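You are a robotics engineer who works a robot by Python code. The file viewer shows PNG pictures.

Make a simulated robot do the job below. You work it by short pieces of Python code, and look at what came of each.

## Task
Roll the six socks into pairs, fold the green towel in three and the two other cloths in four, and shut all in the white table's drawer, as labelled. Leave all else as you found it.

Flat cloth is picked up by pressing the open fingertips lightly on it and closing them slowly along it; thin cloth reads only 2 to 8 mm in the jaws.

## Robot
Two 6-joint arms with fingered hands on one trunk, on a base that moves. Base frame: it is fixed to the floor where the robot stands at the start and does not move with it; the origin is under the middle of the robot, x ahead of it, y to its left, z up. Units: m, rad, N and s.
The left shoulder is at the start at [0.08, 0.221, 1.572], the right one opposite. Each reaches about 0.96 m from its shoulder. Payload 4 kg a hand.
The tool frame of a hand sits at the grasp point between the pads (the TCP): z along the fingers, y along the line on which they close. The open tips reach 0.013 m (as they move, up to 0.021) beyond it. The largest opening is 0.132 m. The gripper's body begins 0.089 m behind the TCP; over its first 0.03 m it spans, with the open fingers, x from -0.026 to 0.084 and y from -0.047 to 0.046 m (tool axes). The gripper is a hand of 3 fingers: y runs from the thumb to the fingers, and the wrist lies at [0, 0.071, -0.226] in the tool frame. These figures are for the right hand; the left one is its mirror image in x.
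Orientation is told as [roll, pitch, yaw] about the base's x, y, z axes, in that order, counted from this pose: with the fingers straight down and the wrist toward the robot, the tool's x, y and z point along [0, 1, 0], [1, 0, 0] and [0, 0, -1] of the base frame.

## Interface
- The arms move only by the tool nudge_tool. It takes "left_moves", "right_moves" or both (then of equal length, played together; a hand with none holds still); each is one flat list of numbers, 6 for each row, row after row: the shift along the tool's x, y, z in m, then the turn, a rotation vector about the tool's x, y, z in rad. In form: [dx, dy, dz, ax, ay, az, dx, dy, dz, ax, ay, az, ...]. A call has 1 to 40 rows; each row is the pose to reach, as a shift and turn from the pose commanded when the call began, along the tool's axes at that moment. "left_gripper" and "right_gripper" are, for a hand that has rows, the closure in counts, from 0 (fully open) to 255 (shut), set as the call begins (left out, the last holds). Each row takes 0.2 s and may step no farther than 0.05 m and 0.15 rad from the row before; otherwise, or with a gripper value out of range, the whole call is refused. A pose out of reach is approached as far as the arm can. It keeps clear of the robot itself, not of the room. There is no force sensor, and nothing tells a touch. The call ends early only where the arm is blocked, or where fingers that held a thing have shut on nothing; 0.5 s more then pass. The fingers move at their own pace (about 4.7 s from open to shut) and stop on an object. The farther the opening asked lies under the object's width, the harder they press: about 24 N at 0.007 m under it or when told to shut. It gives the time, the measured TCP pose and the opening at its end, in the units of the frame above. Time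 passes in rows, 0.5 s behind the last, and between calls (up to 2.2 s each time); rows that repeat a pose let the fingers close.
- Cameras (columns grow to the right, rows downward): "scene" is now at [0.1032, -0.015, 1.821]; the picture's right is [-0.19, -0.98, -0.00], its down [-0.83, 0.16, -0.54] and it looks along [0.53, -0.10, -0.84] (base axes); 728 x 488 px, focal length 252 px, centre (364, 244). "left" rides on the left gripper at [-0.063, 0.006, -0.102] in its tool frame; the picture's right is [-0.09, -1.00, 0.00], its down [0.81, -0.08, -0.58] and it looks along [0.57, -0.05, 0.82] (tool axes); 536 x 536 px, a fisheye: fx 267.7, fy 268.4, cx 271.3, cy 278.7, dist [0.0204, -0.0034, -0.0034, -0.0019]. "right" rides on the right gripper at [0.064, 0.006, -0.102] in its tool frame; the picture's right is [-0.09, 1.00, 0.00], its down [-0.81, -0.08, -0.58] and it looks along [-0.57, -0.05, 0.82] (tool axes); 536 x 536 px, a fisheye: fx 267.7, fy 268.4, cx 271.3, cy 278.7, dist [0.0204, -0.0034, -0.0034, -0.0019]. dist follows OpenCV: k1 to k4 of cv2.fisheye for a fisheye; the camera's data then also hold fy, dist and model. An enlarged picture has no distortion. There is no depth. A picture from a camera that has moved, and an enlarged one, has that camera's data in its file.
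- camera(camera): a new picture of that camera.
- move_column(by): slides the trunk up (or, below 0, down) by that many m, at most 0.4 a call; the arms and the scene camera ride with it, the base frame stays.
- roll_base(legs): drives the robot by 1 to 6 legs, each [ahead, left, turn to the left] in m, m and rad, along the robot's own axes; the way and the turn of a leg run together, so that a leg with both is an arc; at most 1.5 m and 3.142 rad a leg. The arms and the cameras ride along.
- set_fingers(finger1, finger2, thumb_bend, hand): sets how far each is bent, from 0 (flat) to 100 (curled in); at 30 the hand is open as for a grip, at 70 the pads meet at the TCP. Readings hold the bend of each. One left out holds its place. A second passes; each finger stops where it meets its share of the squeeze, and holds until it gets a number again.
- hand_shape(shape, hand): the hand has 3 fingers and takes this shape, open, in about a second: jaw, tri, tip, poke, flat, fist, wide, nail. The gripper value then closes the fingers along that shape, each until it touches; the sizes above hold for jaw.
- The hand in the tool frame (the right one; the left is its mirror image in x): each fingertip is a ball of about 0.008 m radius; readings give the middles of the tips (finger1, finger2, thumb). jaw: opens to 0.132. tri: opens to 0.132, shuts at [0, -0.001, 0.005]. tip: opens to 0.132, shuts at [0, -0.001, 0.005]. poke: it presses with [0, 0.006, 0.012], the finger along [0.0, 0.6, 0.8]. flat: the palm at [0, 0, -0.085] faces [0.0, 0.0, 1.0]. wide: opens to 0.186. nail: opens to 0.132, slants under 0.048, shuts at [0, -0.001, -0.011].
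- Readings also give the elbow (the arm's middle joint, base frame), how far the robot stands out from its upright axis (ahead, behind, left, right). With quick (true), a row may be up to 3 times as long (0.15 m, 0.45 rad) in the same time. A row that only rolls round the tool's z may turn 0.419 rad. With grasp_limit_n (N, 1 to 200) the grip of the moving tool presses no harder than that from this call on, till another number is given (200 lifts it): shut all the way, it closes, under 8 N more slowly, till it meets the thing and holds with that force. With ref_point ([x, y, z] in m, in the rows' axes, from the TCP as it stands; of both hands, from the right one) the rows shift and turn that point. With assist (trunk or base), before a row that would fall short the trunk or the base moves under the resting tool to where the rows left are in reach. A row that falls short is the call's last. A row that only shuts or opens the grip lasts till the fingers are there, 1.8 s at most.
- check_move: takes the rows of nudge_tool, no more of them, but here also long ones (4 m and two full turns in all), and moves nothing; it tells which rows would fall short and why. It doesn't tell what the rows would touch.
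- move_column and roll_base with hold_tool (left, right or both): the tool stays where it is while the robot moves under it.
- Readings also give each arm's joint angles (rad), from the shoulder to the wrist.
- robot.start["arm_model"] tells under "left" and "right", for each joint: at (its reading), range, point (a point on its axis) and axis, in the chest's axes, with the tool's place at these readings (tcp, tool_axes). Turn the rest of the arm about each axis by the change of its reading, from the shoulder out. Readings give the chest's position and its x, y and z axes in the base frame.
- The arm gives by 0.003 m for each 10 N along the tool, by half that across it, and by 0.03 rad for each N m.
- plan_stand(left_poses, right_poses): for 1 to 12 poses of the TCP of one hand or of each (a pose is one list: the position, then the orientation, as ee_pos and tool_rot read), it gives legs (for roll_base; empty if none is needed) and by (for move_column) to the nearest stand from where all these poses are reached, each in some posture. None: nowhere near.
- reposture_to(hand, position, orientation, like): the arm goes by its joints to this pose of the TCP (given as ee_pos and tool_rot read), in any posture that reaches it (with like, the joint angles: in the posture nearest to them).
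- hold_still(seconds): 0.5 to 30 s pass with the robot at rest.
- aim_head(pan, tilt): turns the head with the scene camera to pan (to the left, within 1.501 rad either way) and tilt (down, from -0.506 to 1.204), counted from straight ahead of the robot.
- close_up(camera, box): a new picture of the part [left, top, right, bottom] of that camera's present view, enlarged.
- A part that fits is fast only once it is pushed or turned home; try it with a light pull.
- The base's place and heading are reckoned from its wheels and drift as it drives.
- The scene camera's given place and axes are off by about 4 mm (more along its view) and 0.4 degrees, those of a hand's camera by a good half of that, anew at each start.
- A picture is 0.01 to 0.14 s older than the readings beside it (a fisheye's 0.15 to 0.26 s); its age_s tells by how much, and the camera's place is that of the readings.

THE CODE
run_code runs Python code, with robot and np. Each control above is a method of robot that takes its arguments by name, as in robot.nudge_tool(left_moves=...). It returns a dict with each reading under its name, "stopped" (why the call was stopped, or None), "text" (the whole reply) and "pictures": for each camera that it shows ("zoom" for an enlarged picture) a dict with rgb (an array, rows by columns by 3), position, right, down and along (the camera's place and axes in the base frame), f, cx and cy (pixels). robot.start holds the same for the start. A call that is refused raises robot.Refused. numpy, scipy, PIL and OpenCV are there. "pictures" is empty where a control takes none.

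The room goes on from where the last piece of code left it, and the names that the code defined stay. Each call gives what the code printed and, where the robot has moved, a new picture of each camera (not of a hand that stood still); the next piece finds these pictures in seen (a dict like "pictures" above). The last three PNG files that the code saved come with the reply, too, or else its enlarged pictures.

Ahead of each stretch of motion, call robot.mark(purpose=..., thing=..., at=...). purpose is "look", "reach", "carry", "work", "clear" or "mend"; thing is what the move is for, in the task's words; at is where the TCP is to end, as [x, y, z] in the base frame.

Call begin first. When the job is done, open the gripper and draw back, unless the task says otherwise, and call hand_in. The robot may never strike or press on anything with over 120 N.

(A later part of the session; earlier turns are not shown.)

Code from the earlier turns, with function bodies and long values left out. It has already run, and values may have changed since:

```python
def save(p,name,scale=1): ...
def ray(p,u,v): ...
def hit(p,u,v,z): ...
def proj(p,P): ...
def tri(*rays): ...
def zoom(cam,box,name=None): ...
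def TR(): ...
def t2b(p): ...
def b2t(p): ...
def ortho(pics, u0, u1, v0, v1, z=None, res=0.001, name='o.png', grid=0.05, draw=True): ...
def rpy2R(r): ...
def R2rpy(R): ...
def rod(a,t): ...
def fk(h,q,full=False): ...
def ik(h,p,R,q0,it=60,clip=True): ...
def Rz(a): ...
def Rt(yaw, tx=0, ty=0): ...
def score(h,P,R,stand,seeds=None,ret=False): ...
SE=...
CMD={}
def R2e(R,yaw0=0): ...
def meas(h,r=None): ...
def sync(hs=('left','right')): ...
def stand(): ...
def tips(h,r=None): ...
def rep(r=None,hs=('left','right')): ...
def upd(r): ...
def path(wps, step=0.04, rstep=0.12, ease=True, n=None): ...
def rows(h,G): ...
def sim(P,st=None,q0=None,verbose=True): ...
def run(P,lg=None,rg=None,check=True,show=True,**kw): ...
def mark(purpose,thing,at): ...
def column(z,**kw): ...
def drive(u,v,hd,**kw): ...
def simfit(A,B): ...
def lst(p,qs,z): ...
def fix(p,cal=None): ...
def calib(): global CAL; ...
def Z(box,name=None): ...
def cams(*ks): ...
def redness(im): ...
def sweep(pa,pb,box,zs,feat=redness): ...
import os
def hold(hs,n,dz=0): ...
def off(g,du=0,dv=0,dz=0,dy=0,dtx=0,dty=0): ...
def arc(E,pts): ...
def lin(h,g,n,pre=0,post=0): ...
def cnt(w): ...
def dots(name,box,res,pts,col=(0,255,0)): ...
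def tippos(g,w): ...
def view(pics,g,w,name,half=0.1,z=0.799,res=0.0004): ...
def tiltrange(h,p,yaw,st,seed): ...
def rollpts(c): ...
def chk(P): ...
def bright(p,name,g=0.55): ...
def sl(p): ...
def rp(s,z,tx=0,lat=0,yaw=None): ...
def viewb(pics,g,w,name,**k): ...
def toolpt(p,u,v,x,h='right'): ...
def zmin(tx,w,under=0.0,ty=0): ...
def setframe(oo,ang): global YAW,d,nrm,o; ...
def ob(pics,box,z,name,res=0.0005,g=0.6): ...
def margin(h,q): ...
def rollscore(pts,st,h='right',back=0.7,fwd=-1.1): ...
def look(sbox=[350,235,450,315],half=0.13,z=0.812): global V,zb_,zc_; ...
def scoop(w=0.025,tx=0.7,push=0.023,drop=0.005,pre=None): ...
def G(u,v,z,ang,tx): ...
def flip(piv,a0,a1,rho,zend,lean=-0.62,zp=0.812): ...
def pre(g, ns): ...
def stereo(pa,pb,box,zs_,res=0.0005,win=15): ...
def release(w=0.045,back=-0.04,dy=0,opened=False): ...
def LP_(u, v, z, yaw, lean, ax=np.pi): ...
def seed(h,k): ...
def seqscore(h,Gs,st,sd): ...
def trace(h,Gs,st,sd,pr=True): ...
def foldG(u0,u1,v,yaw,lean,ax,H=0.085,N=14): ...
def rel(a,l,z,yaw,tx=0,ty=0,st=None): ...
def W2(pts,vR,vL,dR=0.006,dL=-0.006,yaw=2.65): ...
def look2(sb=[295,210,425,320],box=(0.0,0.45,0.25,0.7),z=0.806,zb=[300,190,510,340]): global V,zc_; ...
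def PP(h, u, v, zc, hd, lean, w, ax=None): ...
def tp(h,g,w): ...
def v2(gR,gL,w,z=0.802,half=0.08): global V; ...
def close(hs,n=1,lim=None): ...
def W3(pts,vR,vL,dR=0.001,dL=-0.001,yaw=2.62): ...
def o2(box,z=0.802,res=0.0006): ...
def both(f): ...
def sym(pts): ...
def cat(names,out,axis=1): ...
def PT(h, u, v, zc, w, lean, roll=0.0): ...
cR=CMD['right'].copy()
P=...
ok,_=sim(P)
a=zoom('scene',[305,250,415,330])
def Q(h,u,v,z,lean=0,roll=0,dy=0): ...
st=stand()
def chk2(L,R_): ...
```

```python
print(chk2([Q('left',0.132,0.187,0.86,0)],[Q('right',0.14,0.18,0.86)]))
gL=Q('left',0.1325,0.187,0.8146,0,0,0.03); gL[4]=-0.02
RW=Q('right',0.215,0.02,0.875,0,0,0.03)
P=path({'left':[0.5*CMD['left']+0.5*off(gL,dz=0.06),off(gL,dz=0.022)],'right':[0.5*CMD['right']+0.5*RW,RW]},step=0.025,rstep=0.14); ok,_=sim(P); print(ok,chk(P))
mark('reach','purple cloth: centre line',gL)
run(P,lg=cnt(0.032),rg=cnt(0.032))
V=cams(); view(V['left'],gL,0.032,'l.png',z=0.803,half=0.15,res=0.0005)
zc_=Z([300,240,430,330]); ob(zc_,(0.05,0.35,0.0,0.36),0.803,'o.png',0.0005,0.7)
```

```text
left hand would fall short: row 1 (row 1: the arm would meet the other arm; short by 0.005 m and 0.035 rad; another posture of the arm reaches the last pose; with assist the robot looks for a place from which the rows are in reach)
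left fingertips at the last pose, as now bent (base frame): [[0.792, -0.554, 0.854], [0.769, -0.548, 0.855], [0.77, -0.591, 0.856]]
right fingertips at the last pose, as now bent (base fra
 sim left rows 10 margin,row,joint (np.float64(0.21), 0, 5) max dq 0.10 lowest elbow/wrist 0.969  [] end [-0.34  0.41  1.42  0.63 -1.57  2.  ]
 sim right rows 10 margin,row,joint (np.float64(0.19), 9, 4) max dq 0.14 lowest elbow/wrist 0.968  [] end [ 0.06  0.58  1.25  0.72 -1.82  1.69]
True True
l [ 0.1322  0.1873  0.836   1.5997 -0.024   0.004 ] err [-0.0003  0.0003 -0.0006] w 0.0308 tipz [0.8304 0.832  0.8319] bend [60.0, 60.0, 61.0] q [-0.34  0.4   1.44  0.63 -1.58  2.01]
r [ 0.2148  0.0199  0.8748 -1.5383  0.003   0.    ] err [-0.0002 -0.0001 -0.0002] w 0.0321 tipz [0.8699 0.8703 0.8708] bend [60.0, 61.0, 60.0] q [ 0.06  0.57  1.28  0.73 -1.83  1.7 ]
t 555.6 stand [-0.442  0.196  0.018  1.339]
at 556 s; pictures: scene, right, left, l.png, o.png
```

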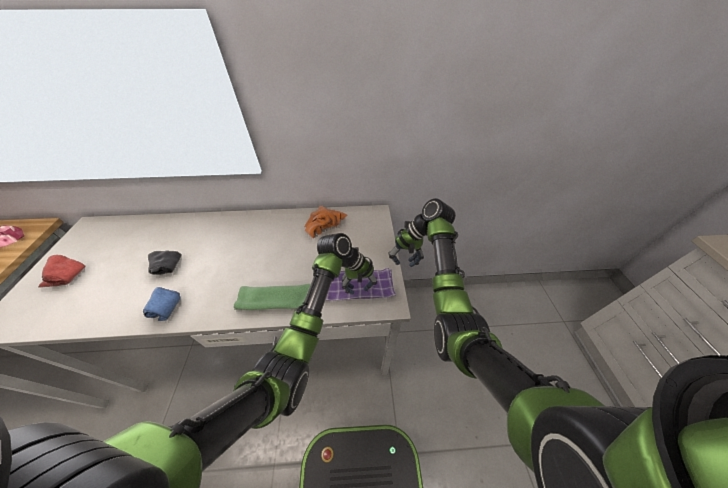

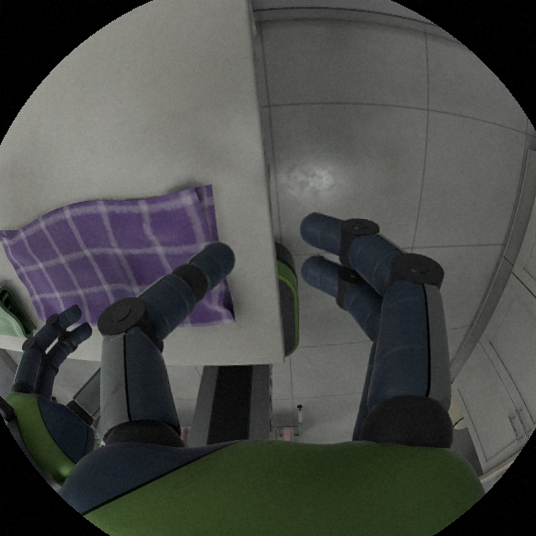

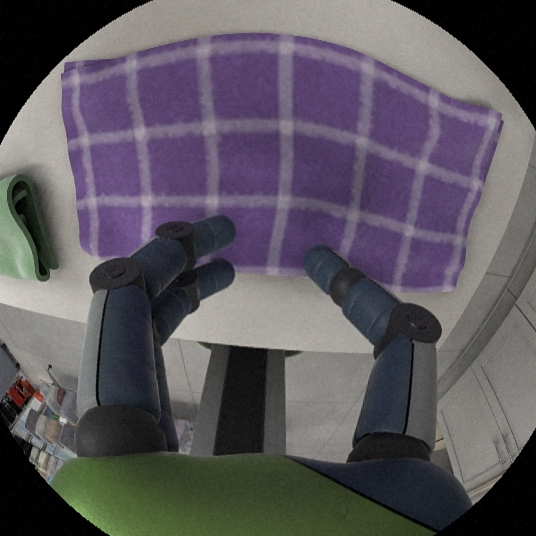

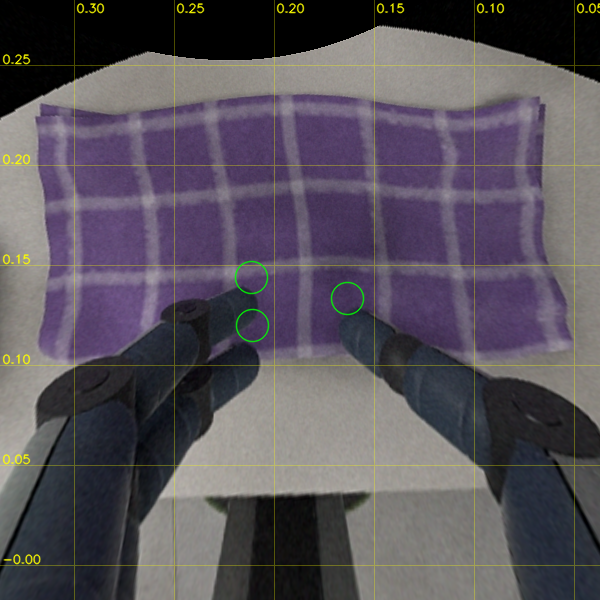

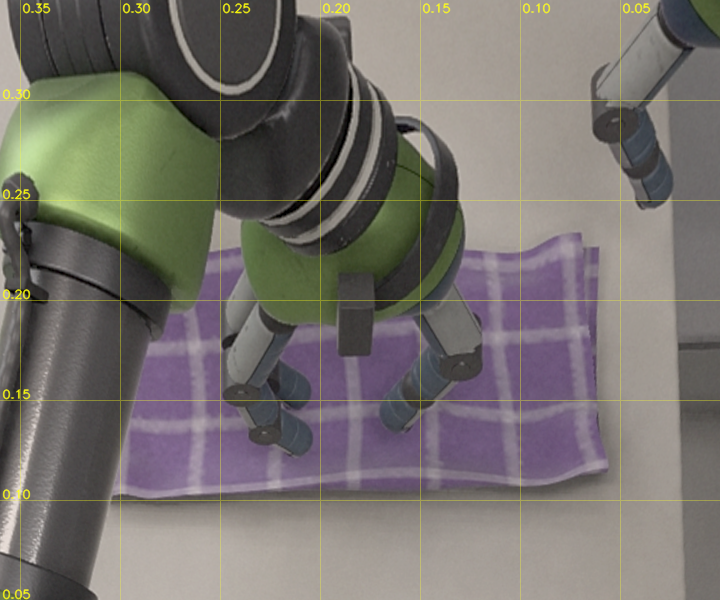

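```python
gL=Q('left',0.1315,0.1865,0.8146,0,0,0.03); gL[4]=-0.03
run(path({'left':[off(gL,dz=0.005),gL]},step=0.009))
if close(['left'],lim=7):
    gR=Q('right',0.213,0.191,0.8144,0,0,0.05); gR[4]=-0.03
    L2=Q('left',0.1285,0.1865,0.8255,0.7,0,0.03)
    PL=path({'left':[Q('left',0.131,0.1865,0.820,0.15,0,0.03),L2]},rstep=0.13,n=7)['left']
    PR=path({'right':[off(gR,0.003,-0.10,0.055),off(gR,0.002,-0.02,0.04),off(gR,dz=0.026)]},n=11)['right']
    P={'left':np.vstack([PL,np.tile(L2,(4,1))]),'right':PR}; ok,_=sim(P); print(ok,chk(P))
    mark('reach','purple cloth: centre line',gR)
    run(P,grasp_limit_n=12)
    V=cams(); viewb(V['right'],gR,0.032,'r.png',z=0.803,half=0.13,res=0.0005)
    a=zoom('scene',[305,215,425,325]); bright(a,'a.png',0.7)
```

```text
l [ 0.1313  0.1862  0.8161  1.6017 -0.031   0.003 ] err [-0.0002 -0.0003  0.0015] w 0.031 tipz [0.8107 0.8123 0.8118] bend [60.0, 60.0, 61.0] q [-0.34  0.39  1.4   0.62 -1.53  1.98]
t 556.7 stand [-0.442  0.196  0.018  1.339]
l [ 0.1318  0.1861  0.8162  1.6017 -0.031   0.002 ] err [ 0.0003 -0.0004  0.0016] w 0.0 tipz [0.8106 0.8111 0.8121] bend [71.0, 71.0, 70.0] q [-0.34  0.4   1.4   0.62 -1.53  1.98]
t 558.8 stand [-0.442  0.196  0.018  1.339]
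 sim left rows 11 margin,row,joint (np.float64(0.44), 10, 1) max dq 0.13 lowest elbow/wrist 0.965  [] end [-0.45  0.01  1.77  0.48 -0.93  1.65]
 sim right rows 11 margin,row,joint (np.float64(0.19), 0, 4) max dq 0.04 lowest elbow/wrist 1.047  [] end [-0.24  0.63  1.08  0.65 -1.55  1.82]
True True
l [ 0.1281  0.1873  0.8255  1.5957  0.016  -0.698 ] err [-0.0004  0.0008  0.    ] w 0.0 tipz [0.8282 0.8155 0.8232] bend [72.0, 73.0, 71.0] q [-0.45  0.    1.78  0.48 -0.94  1.65]
r [ 0.2125  0.1912  0.8401 -1.5213 -0.024   0.    ] err [-0.0005  0.0002 -0.0003] w 0.0321 tipz [0.8359 0.8363 0.8354] bend [60.0, 61.0, 60.0] q [-0.24  0.62  1.1   0.66 -1.56  1.83]
t 561.8 stand [-0.442  0.196  0.018  1.339]
at 562 s; pictures: scene, right, left, r.png, a.png
```

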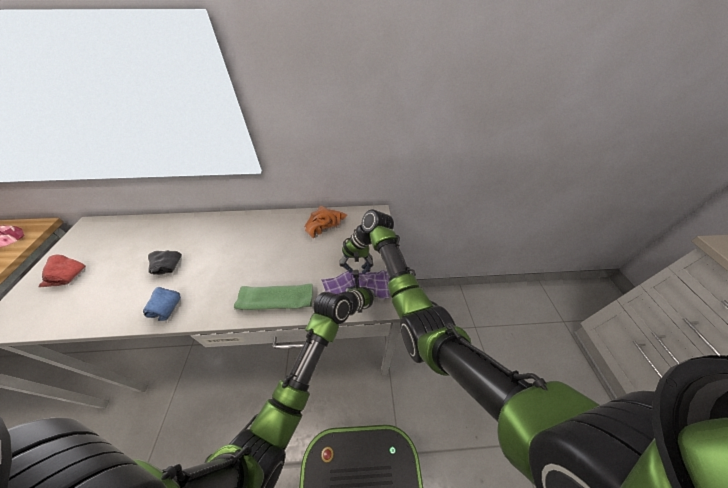

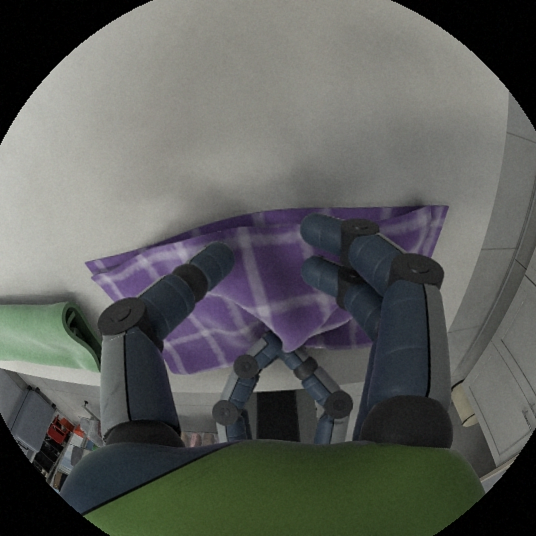

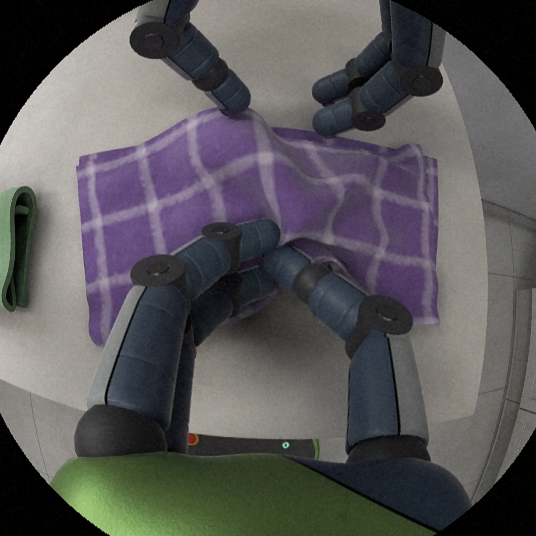

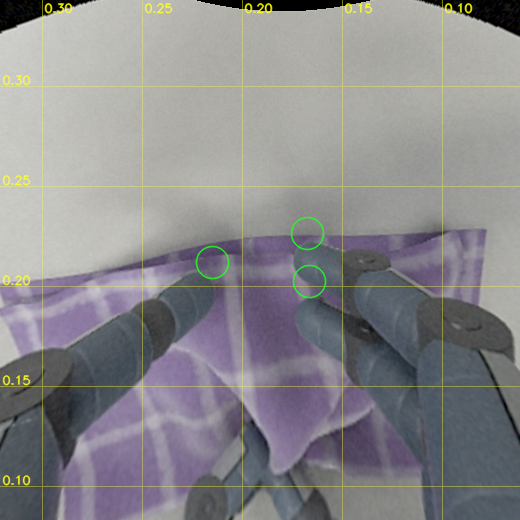

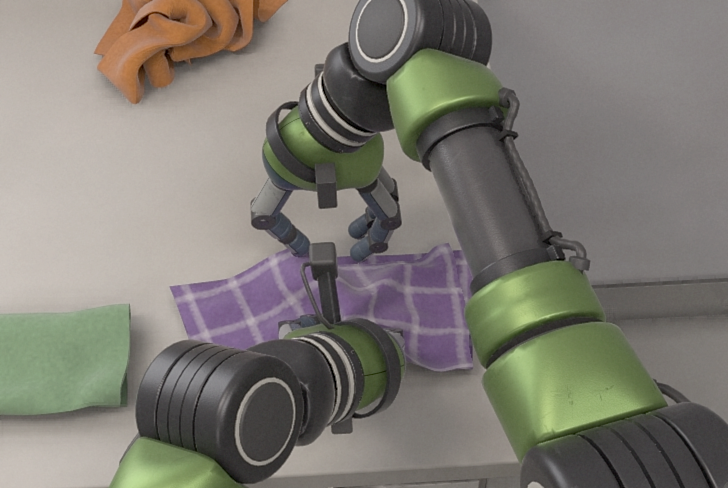

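```python
gR=Q('right',0.204,0.196,0.8144,0,0,0.08); gR[4]=-0.025
run(path({'right':[off(gR,0.002,0,0.012),gR]},step=0.008))
if close(['right'],lim=7):
    mark('work','fold the purple cloth in four',(0.21,0.09,0.83))
    P=path({'left':[Q('left',0.128,0.187,0.835,0.68,0,0.03),Q('left',0.127,0.195,0.875,0.66,0,0.03)],'right':[Q('right',0.205,0.196,0.832,0,0,0.08),Q('right',0.208,0.202,0.873,0,0,0.06)]},step=0.014); ok,_=sim(P); print(ok,chk(P))
    run(P,grasp_limit_n=12)
b=zoom('right',[110,130,430,450]); bright(b,'b.png',0.55)
c=zoom('left',[106,60,426,380]); bright(c,'c.png',0.75); cat(['c.png','b.png'],'h.png'); os.remove('b.png'); os.remove('c.png')
a=zoom('scene',[305,215,425,325]); bright(a,'a.png',0.7)
```

```text
r [ 0.2044  0.1969  0.8164 -1.4913 -0.023   0.002 ] err [0.0004 0.0009 0.002 ] w 0.0323 tipz [0.8122 0.8125 0.8112] bend [60.0, 61.0, 60.0] q [-0.25  0.6   1.06  0.66 -1.52  1.78]
t 563.0 stand [-0.442  0.196  0.018  1.339]
r [ 0.2045  0.1968  0.8163 -1.4913 -0.023   0.    ] err [0.0005 0.0008 0.0019] w 0.0 tipz [0.8114 0.8105 0.8128] bend [72.0, 72.0, 68.0] q [-0.25  0.6   1.06  0.66 -1.52  1.78]
t 565.4 stand [-0.442  0.196  0.018  1.339]
 sim left rows 6 margin,row,joint (np.float64(0.44), 0, 1) max dq 0.04 lowest elbow/wrist 0.965  [] end [-0.42  0.04  1.89  0.46 -1.11  1.73]
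 sim right rows 6 margin,row,joint (np.float64(0.39), 5, 4) max dq 0.03 lowest elbow/wrist 1.050  [] end [-0.25  0.63  1.17  0.68 -1.62  1.87]
True True
l [ 0.1272  0.1958  0.8751  1.5957  0.016  -0.66  ] err [0.0002 0.0008 0.0001] w 0.0 tipz [0.8774 0.8654 0.8725] bend [72.0, 73.0, 71.0] q [-0.42  0.03  1.91  0.46 -1.12  1.73]
r [ 0.208   0.2021  0.8726 -1.5103 -0.003   0.002 ] err [-0.      0.0001 -0.0004] w 0.0 tipz [0.8677 0.8665 0.869 ] bend [72.0, 72.0, 68.0] q [-0.25  0.62  1.19  0.68 -1.62  1.88]
t 567.1 stand [-0.442  0.196  0.018  1.339]
at 567 s; pictures: scene, right, left, h.png, a.png
```

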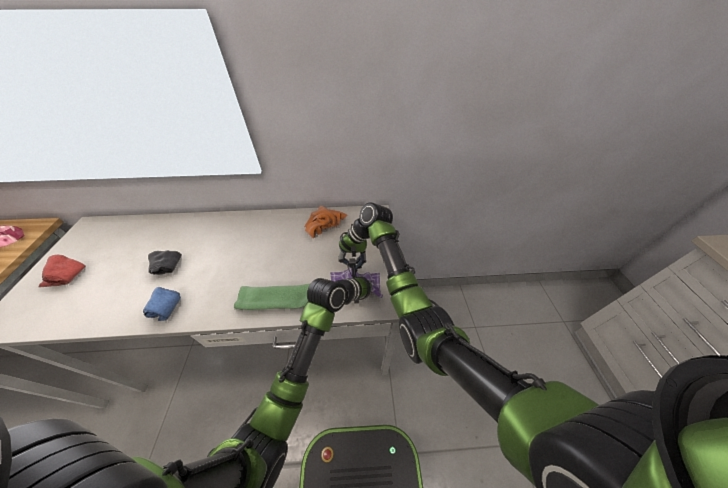

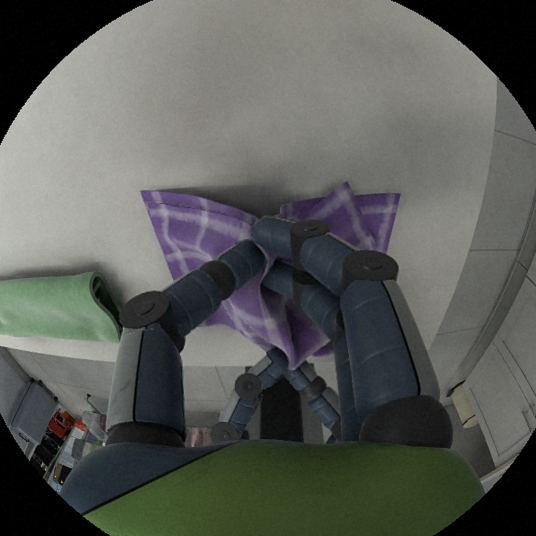

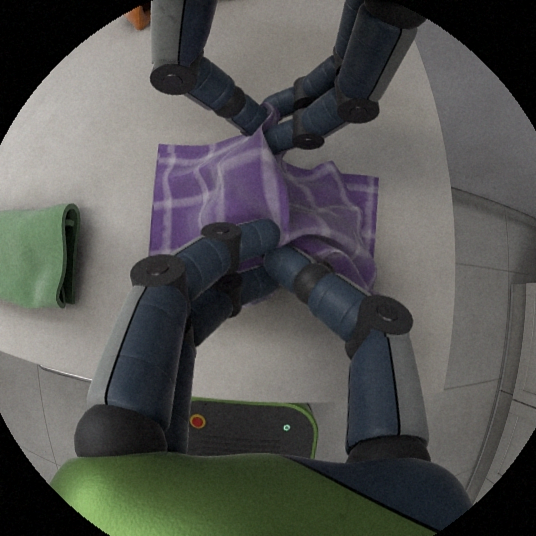

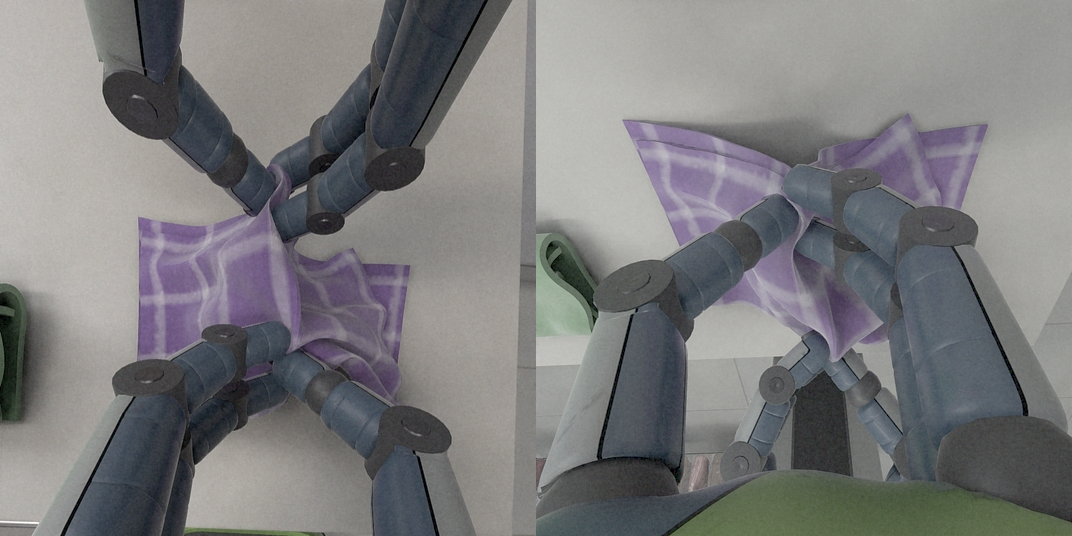

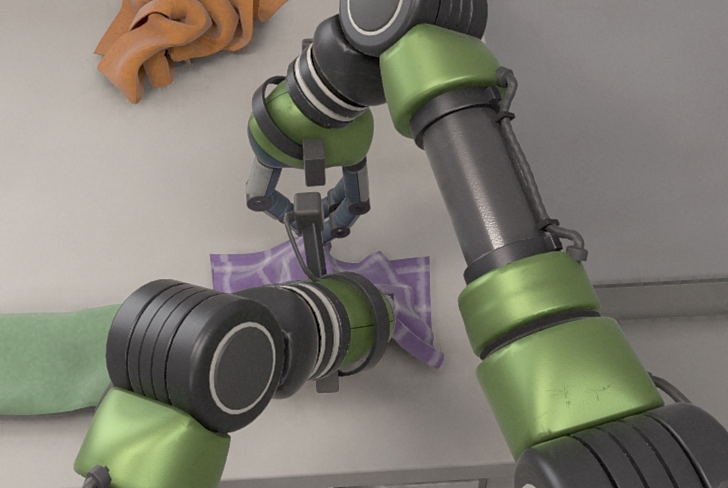

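```python
P=path({'left':[Q('left',0.126,0.21,0.925,0.62,0,0.03),Q('left',0.126,0.235,0.958,0.58,0,0.02)],'right':[Q('right',0.210,0.214,0.923,-0.04,0,0.04),Q('right',0.211,0.237,0.956,-0.08,0,0.02)]},step=0.016); ok,_=sim(P); print(ok,chk(P))
run(P)
b=zoom('right',[130,110,410,390]); bright(b,'b.png',0.55)
c=zoom('left',[126,70,406,350]); bright(c,'c.png',0.75); cat(['c.png','b.png'],'h.png'); os.remove('b.png'); os.remove('c.png')
a=zoom('scene',[295,205,415,315]); bright(a,'a.png',0.7)
```

```text
sim left rows 7 margin,row,joint (np.float64(0.48), 0, 1) max dq 0.06 lowest elbow/wrist 0.967  [] end [-0.31  0.13  2.08  0.51 -1.47  1.82]
 sim right rows 7 margin,row,joint (np.float64(0.28), 6, 4) max dq 0.04 lowest elbow/wrist 1.061  [] end [-0.29  0.76  1.17  0.7  -1.72  2.08]
True True
l [ 0.1263  0.236   0.9573  1.5877  0.007  -0.579 ] err [ 0.0003  0.001  -0.0007] w 0.0 tipz [0.9586 0.9483 0.954 ] bend [72.0, 73.0, 72.0] q [-0.31  0.13  2.09  0.51 -1.47  1.82]
r [ 0.2104  0.2377  0.9562 -1.5453  0.002  -0.079 ] err [-0.0006  0.0007  0.0002] w 0.0 tipz [0.9504 0.951  0.9526] bend [72.0, 72.0, 68.0] q [-0.3   0.76  1.19  0.7  -1.73  2.08]
t 569.2 stand [-0.442  0.196  0.018  1.339]
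at 571 s; pictures: scene, right, left, h.png, a.png
```

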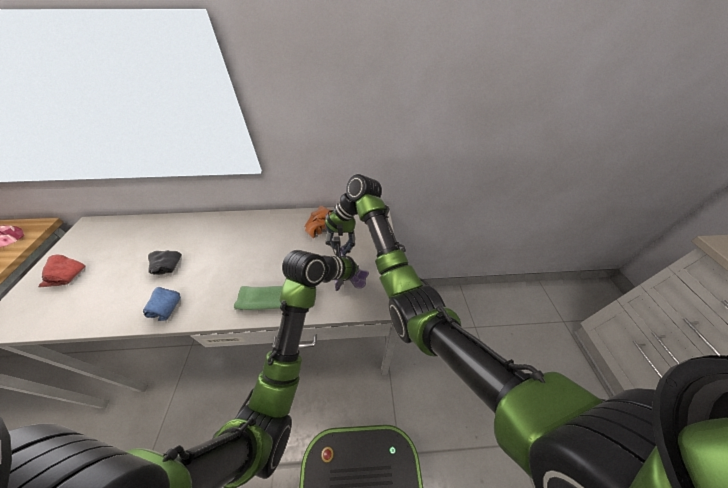

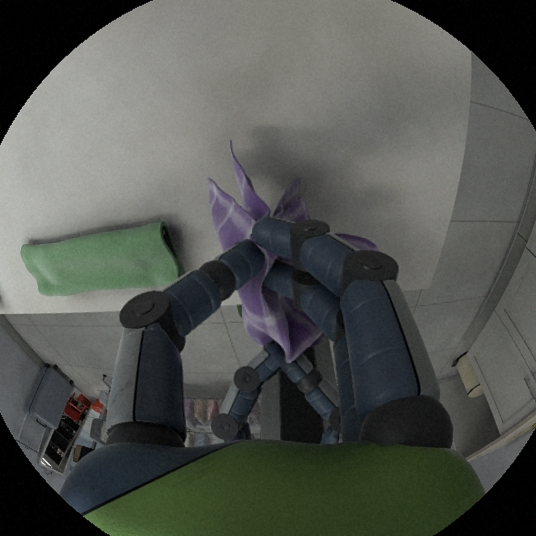

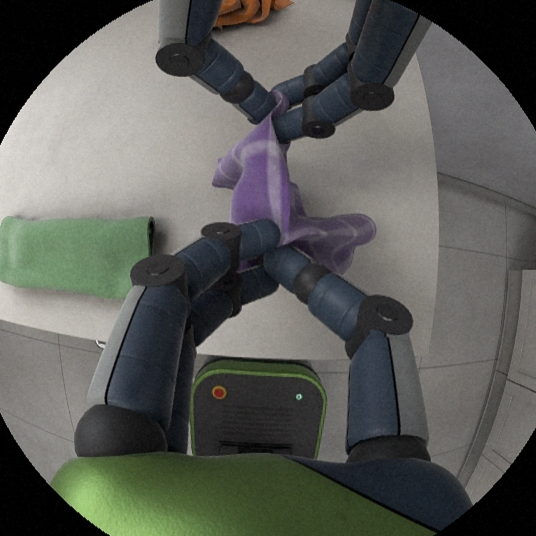

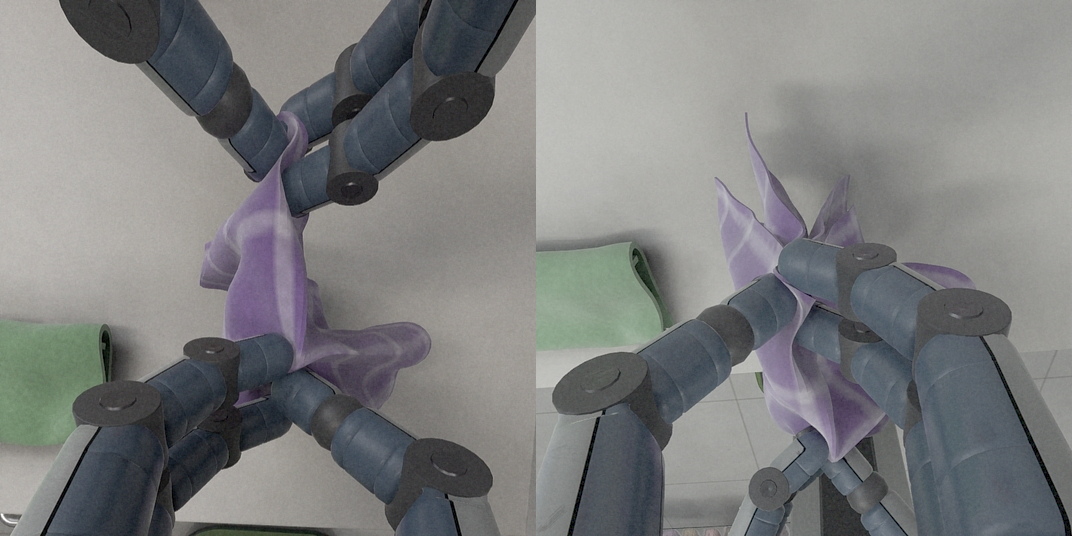

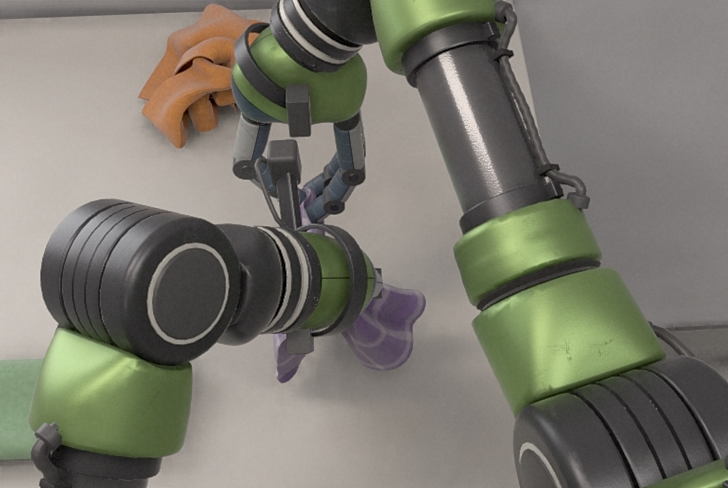

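```python
def spheres(h,g,w=0.0):
    s=1 if h=='right' else -1
    S=[(0,y,-0.115,0.031) for y in(-0.02,0,0.02)]+[(-0.04*s,0,-0.125,0.015),(0.068*s,0.006,-0.107,0.018),(0.078*s,0.006,-0.122,0.016),(0.05*s,0.01,-0.14,0.01),(0.07*s,0.028,-0.13,0.008),(0,0.02,-0.16,0.042),(0,0.045,-0.19,0.045),(0,0.071,-0.226,0.068)]
    S+=[(0,-(w/2+0.0085),0.0045,0.008),(0,-0.043-0.27*w,-0.037-0.14*w,0.012),(0,-0.024-0.4*w,-0.009,0.0095),(0,-0.04-0.12*w,-0.075,0.012)]
    for x in(0.012,-0.012): S+=[(x,w/2+0.0085,0.005,0.008),(x,0.037+0.3*w,-0.041-0.1*w,0.012),(x,0.023+0.4*w,-0.009,0.0095),(x,0.036+0.12*w,-0.075,0.012)]
    S=np.array(S); return g[:3]+S[:,:3]@Rt(*g[3:]).T,S[:,3]
def gap(gL,gR,w=0.0):
    a,ra=spheres('left',gL,w); b,rb=spheres('right',gR,w)
    D=np.linalg.norm(a[:,None]-b[None],axis=2)-ra[:,None]-rb[None]; i=np.unravel_index(D.argmin(),D.shape); return round(float(D.min()),3),(int(i[0]),int(i[1]))
print('now',gap(CMD['left'],CMD['right']))
for ln in(0,0.1,0.2,0.3):
    print(ln,[gap(Q('left',0.126,0.235,0.957,ln,rl),Q('right',0.211,0.237,0.957,-0.03,-rl)) for rl in(0.2,0.3,0.4,0.5)])
```

```text
now (0.024, (4, 3))
0 [(-0.014, (5, 0)), (0.002, (4, 14)), (0.014, (4, 14)), (0.024, (4, 12))]
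0.1 [(-0.006, (5, 0)), (0.013, (4, 0)), (0.023, (4, 14)), (0.034, (4, 12))]
0.2 [(0.004, (4, 0)), (0.02, (4, 0)), (0.033, (4, 14)), (0.045, (4, 12))]
0.3 [(0.014, (4, 0)), (0.029, (4, 0)), (0.044, (4, 14)), (0.045, (19, 19))]
at 571 s; pictures: none, as the robot has not moved
```

```python
P=path({'left':[Q('left',0.126,0.235,0.958,0.42,0.3,0.02),Q('left',0.127,0.235,0.958,0.08,0.42,0.02)],'right':[Q('right',0.211,0.237,0.957,-0.06,-0.3,0.02),Q('right',0.211,0.237,0.958,-0.02,-0.42,0.02)]},rstep=0.1); ok,_=sim(P); print(ok,chk(P),min(gap(a,b)[0] for a,b in zip(P['left'],P['right'])))
run(P)
b=zoom('right',[130,110,410,390]); bright(b,'b.png',0.55)
c=zoom('left',[126,90,406,370]); bright(c,'c.png',0.75); cat(['c.png','b.png'],'h.png'); os.remove('b.png'); os.remove('c.png')
a=zoom('scene',[295,205,415,315]); bright(a,'a.png',0.7)
```

```text
sim left rows 9 margin,row,joint (np.float64(0.33), 8, 4) max dq 0.10 lowest elbow/wrist 0.972  [] end [-0.07  0.34  1.76  1.11 -1.68  2.02]
 sim right rows 9 margin,row,joint (np.float64(0.3), 0, 4) max dq 0.08 lowest elbow/wrist 1.058  [] end [-0.16  0.62  1.29  1.1  -1.59  1.95]
True True 0.023
l [ 0.1268  0.2354  0.9577  1.5887  0.421  -0.073 ] err [-0.0002  0.0004 -0.0003] w 0.0 tipz [0.9514 0.9541 0.9572] bend [71.0, 73.0, 72.0] q [-0.07  0.33  1.77  1.12 -1.69  2.02]
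r [ 0.2106  0.2373  0.9576 -1.5493  0.421  -0.012 ] err [-0.0004  0.0003 -0.0004] w 0.0 tipz [0.9523 0.9514 0.9583] bend [72.0, 72.0, 68.0] q [-0.17  0.62  1.3   1.1  -1.59  1.96]
t 573.0 stand [-0.442  0.196  0.018  1.339]
at 574 s; pictures: scene, right, left, h.png, a.png
```

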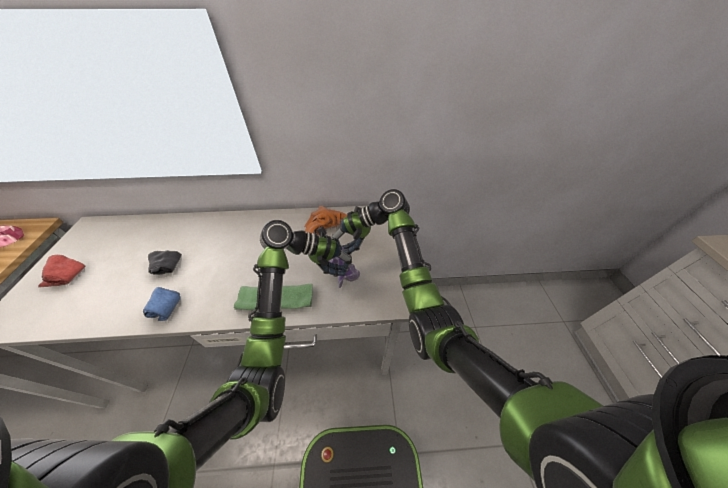

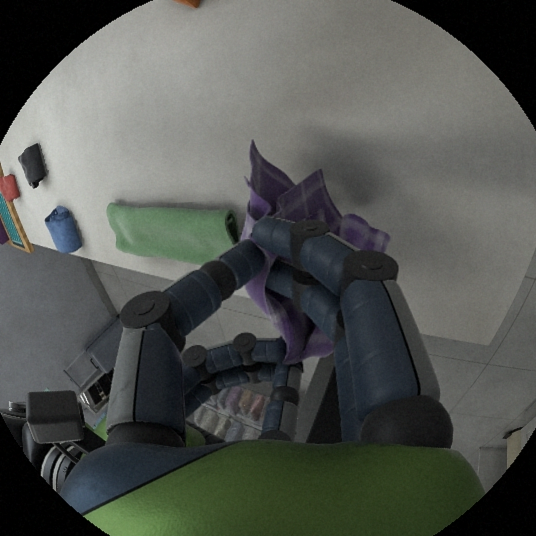

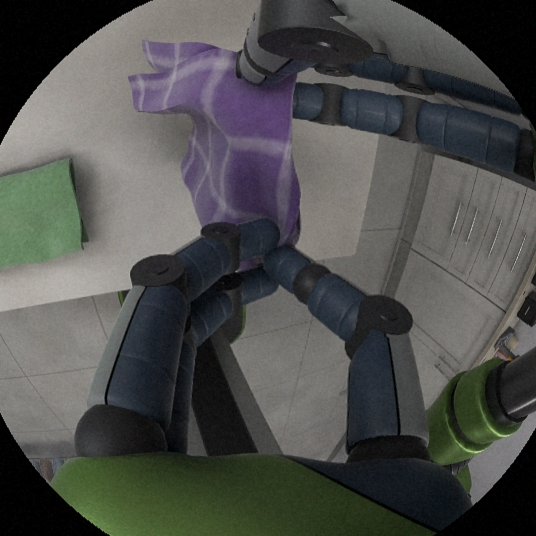

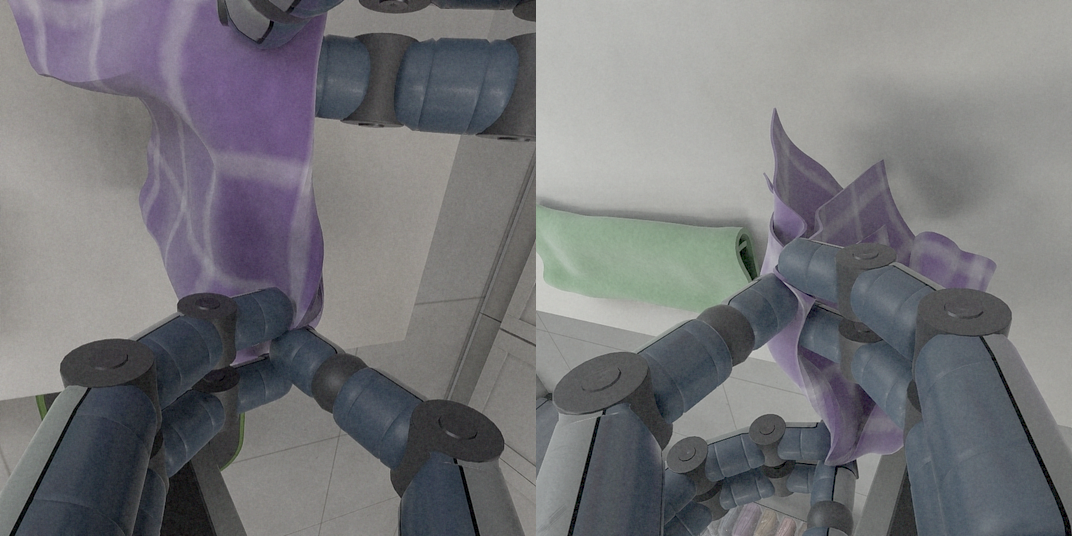

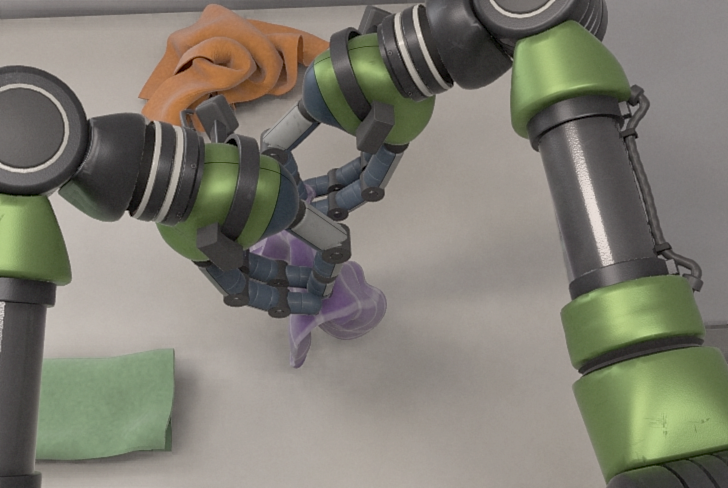

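```python
a=zoom('scene',[325,255,373,295]); bright(a,'a.png',0.6)
b=zoom('right',[235,130,405,300]); bright(b,'b.png',0.45)
b2=zoom('right',[235,280,365,410]); bright(b2,'c.png',0.45); cat(['b.png','c.png'],'h.png'); os.remove('b.png'); os.remove('c.png')
c=zoom('left',[110,20,360,290]); bright(c,'c.png',0.65)
```

```text
at 574 s; pictures: a.png, h.png, c.png
```

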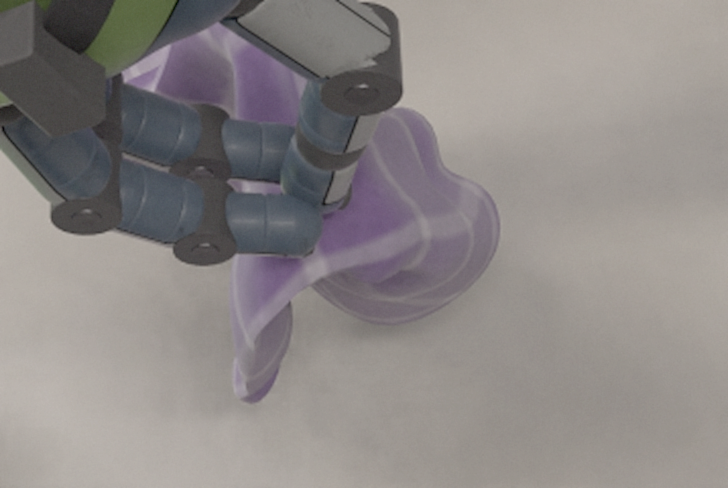

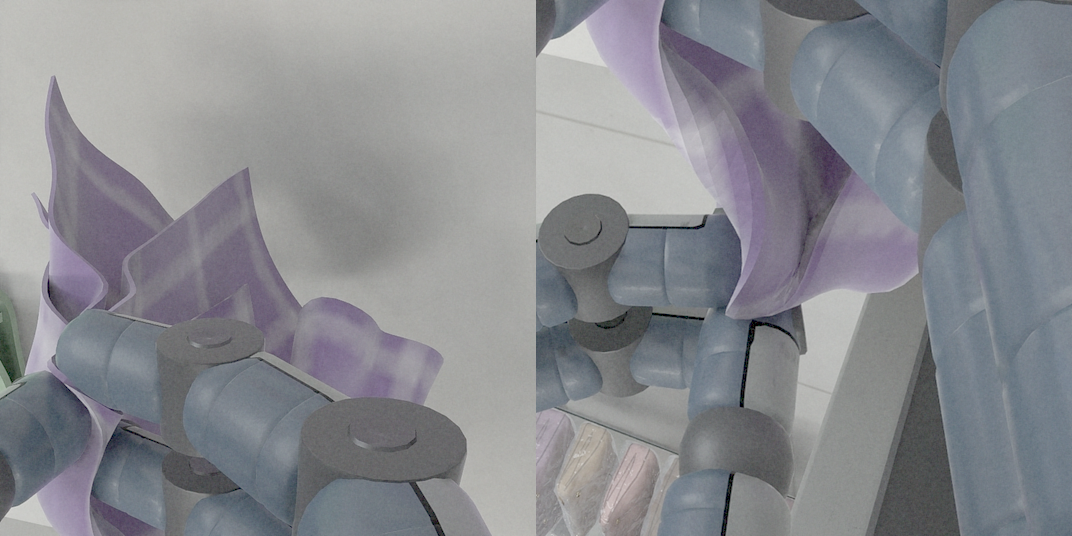

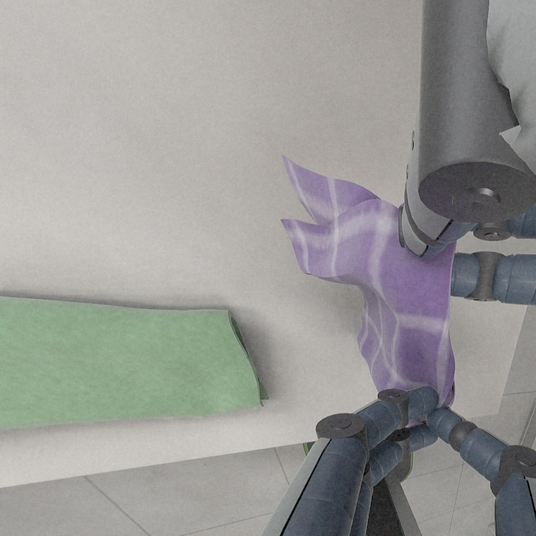

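```python
pts=[(0.228,0.938,0.0),(0.20,0.912,0.2),(0.16,0.872,0.55),(0.122,0.838,0.85),(0.10,0.827,1.0),(0.072,0.825,1.0)]
P=path({'left':[Q('left',0.126,v,z-0.002*f,0.06,0.42-0.47*f,0.02) for v,z,f in pts],'right':[Q('right',0.212,v+0.001,z,-0.02,-0.42-0.42*f,0.02) for v,z,f in pts]},step=0.013,rstep=0.1); ok,_=sim(P); print(ok,chk(P),min(gap(a,b)[0] for a,b in zip(P['left'],P['right'])))
mark('work','fold the purple cloth in four',P['right'][-1])
run(P)
b=zoom('right',[90,90,410,410]); bright(b,'b.png',0.55)
c=zoom('left',[60,60,380,380]); bright(c,'c.png',0.75); cat(['c.png','b.png'],'h.png'); os.remove('b.png'); os.remove('c.png')
a=zoom('scene',[320,235,430,325]); bright(a,'a.png',0.7)
```

```text
sim left rows 19 margin,row,joint (np.float64(0.33), 0, 4) max dq 0.05 lowest elbow/wrist 0.996  [] end [-0.56  0.5   1.25  0.52 -1.36  2.1 ]
 sim right rows 19 margin,row,joint (np.float64(0.14), 18, 2) max dq 0.13 lowest elbow/wrist 0.925  [] end [ 0.22  0.82  0.29  1.44 -1.76  1.09]
True True 0.019
l [ 0.1265  0.0721  0.8224  1.5897 -0.054  -0.059 ] err [ 0.0005  0.0001 -0.0006] w 0.0 tipz [0.8174 0.8191 0.8189] bend [71.0, 73.0, 72.0] q [-0.56  0.49  1.26  0.52 -1.36  2.1 ]
r [ 0.2129  0.0722  0.8234 -1.5353  0.841   0.007 ] err [ 0.0009 -0.0008 -0.0016] w 0.0 tipz [0.8188 0.8177 0.8281] bend [72.0, 72.0, 68.0] q [ 0.22  0.78  0.36  1.44 -1.76  1.12]
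t 577.8 stand [-0.442  0.196  0.018  1.339]
at 578 s; pictures: scene, right, left, h.png, a.png
```

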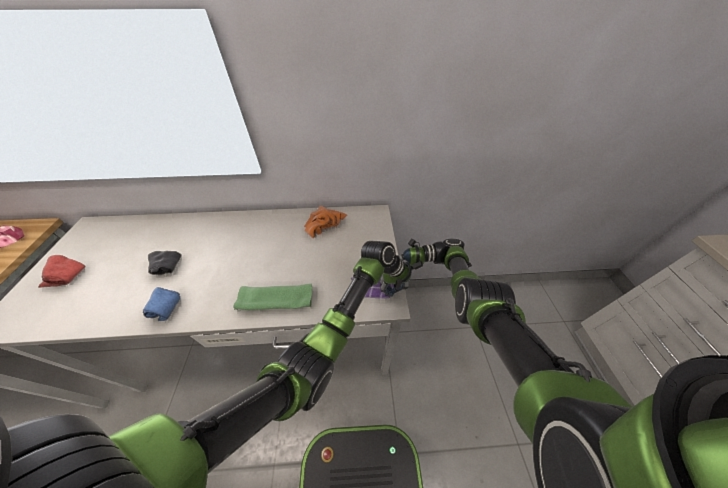

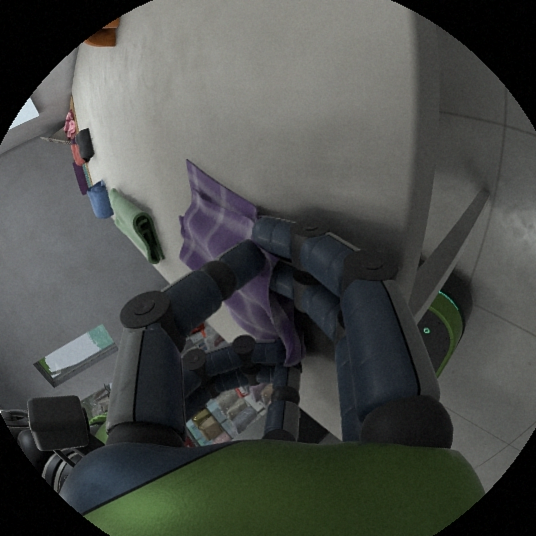

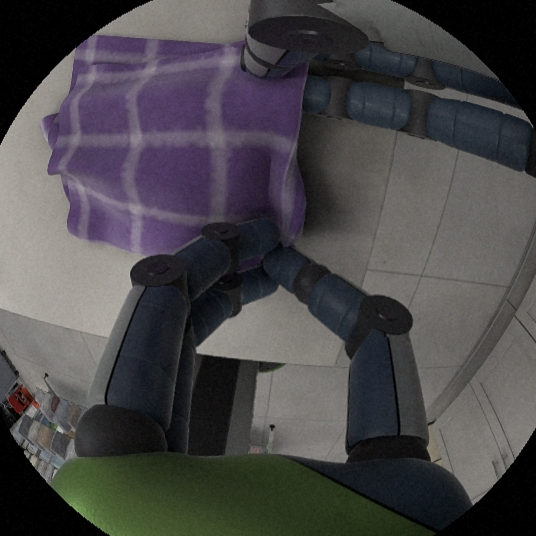

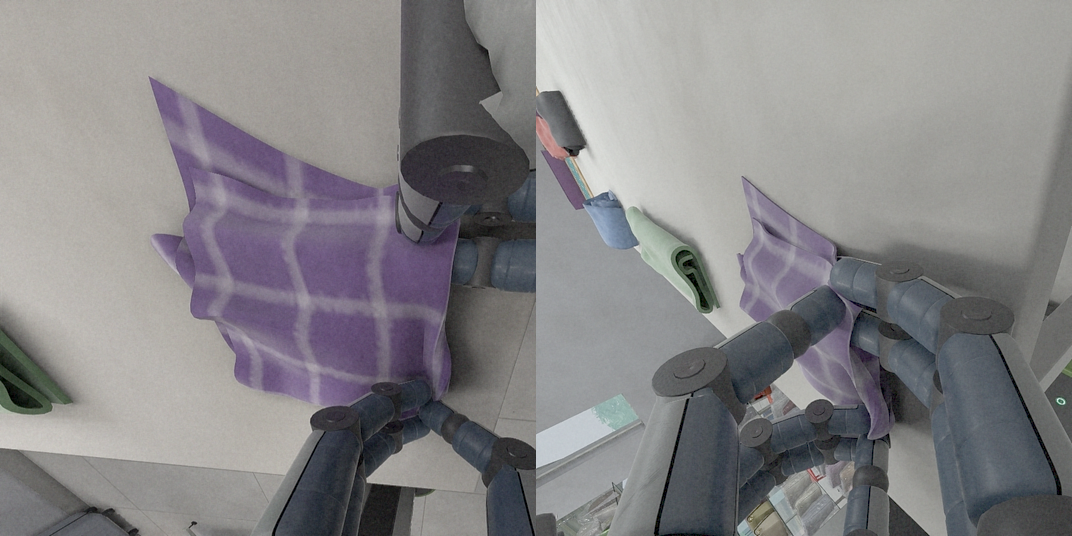

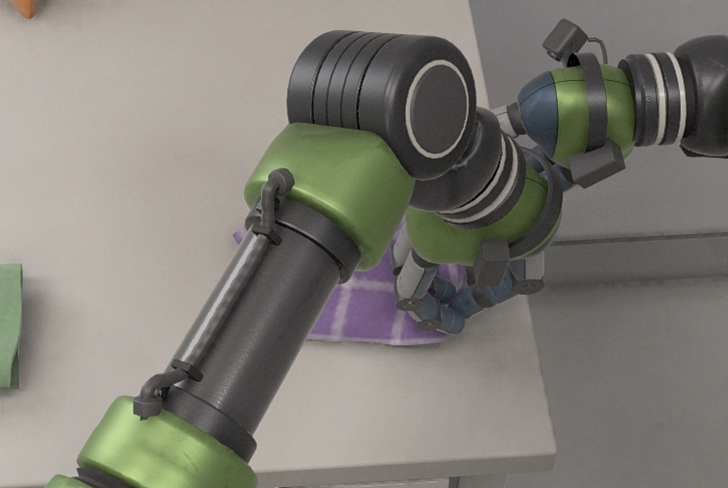

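```python
mark('clear','purple cloth',(0.2,0.03,0.9))
P=path({'left':[Q('left',0.126,0.070,0.824,0.06,-0.02,0.02)],'right':[Q('right',0.212,0.070,0.829,-0.02,-0.76,0.02)]},n=4)
run(P,lg=cnt(0.022),rg=cnt(0.022),show=False,grasp_limit_n=200)
P=path({'left':[Q('left',0.126,0.062,0.828,0.06,0.0,0.02),Q('left',0.122,0.066,0.86,0.1,0.08,0.02),Q('left',0.115,0.17,0.90,0.2,0.1,0.02),Q('left',0.12,0.29,0.90,0.2,0.1,0.02)],
        'right':[Q('right',0.212,0.052,0.829,0,-0.7,0.02),Q('right',0.208,0.035,0.852,0,-0.6,0.02),Q('right',0.195,0.025,0.88,0.05,-0.4,0.0),Q('right',0.185,0.03,0.89,0.1,-0.3,0)]},step=0.02,rstep=0.1); ok,_=sim(P); print(ok,chk(P),min(gap(a,b,0.022)[0] for a,b in zip(P['left'],P['right'])))
run(P)
V=cams(); o2((0.06,0.31,0.0,0.27),0.806,0.0005)
a=zoom('scene',[345,255,415,310]); bright(a,'a.png',0.7)
b=zoom('right',[30,130,290,390]); bright(b,'b.png',0.55)
c=zoom('left',[270,130,530,390]); bright(c,'c.png',0.7); cat(['c.png','b.png'],'g.png'); os.remove('b.png'); os.remove('c.png')
```

```text
sim left rows 16 margin,row,joint (np.float64(0.3), 15, 4) max dq 0.09 lowest elbow/wrist 0.983  [] end [-0.09  0.23  1.84  0.78 -1.7   1.86]
 sim right rows 16 margin,row,joint (np.float64(0.21), 9, 4) max dq 0.13 lowest elbow/wrist 0.953  [] end [ 0.17  0.43  1.46  1.04 -1.79  1.7 ]
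True True 0.015
l [ 0.1201  0.2907  0.9004  1.5877  0.106  -0.197 ] err [0.0001 0.0007 0.0004] w 0.0219 tipz [0.8957 0.8912 0.8985] bend [63.0, 64.0, 64.0] q [-0.09  0.23  1.84  0.79 -1.71  1.86]
r [ 0.1841  0.0304  0.8904 -1.5683  0.298   0.103 ] err [-0.0009  0.0004  0.0004] w 0.0205 tipz [0.881  0.8776 0.8929] bend [64.0, 63.0, 64.0] q [ 0.17  0.42  1.48  1.04 -1.79  1.7 ]
t 584.0 stand [-0.442  0.196  0.018  1.339]
at 584 s; pictures: scene, right, left, h.png, a.png, g.png
```

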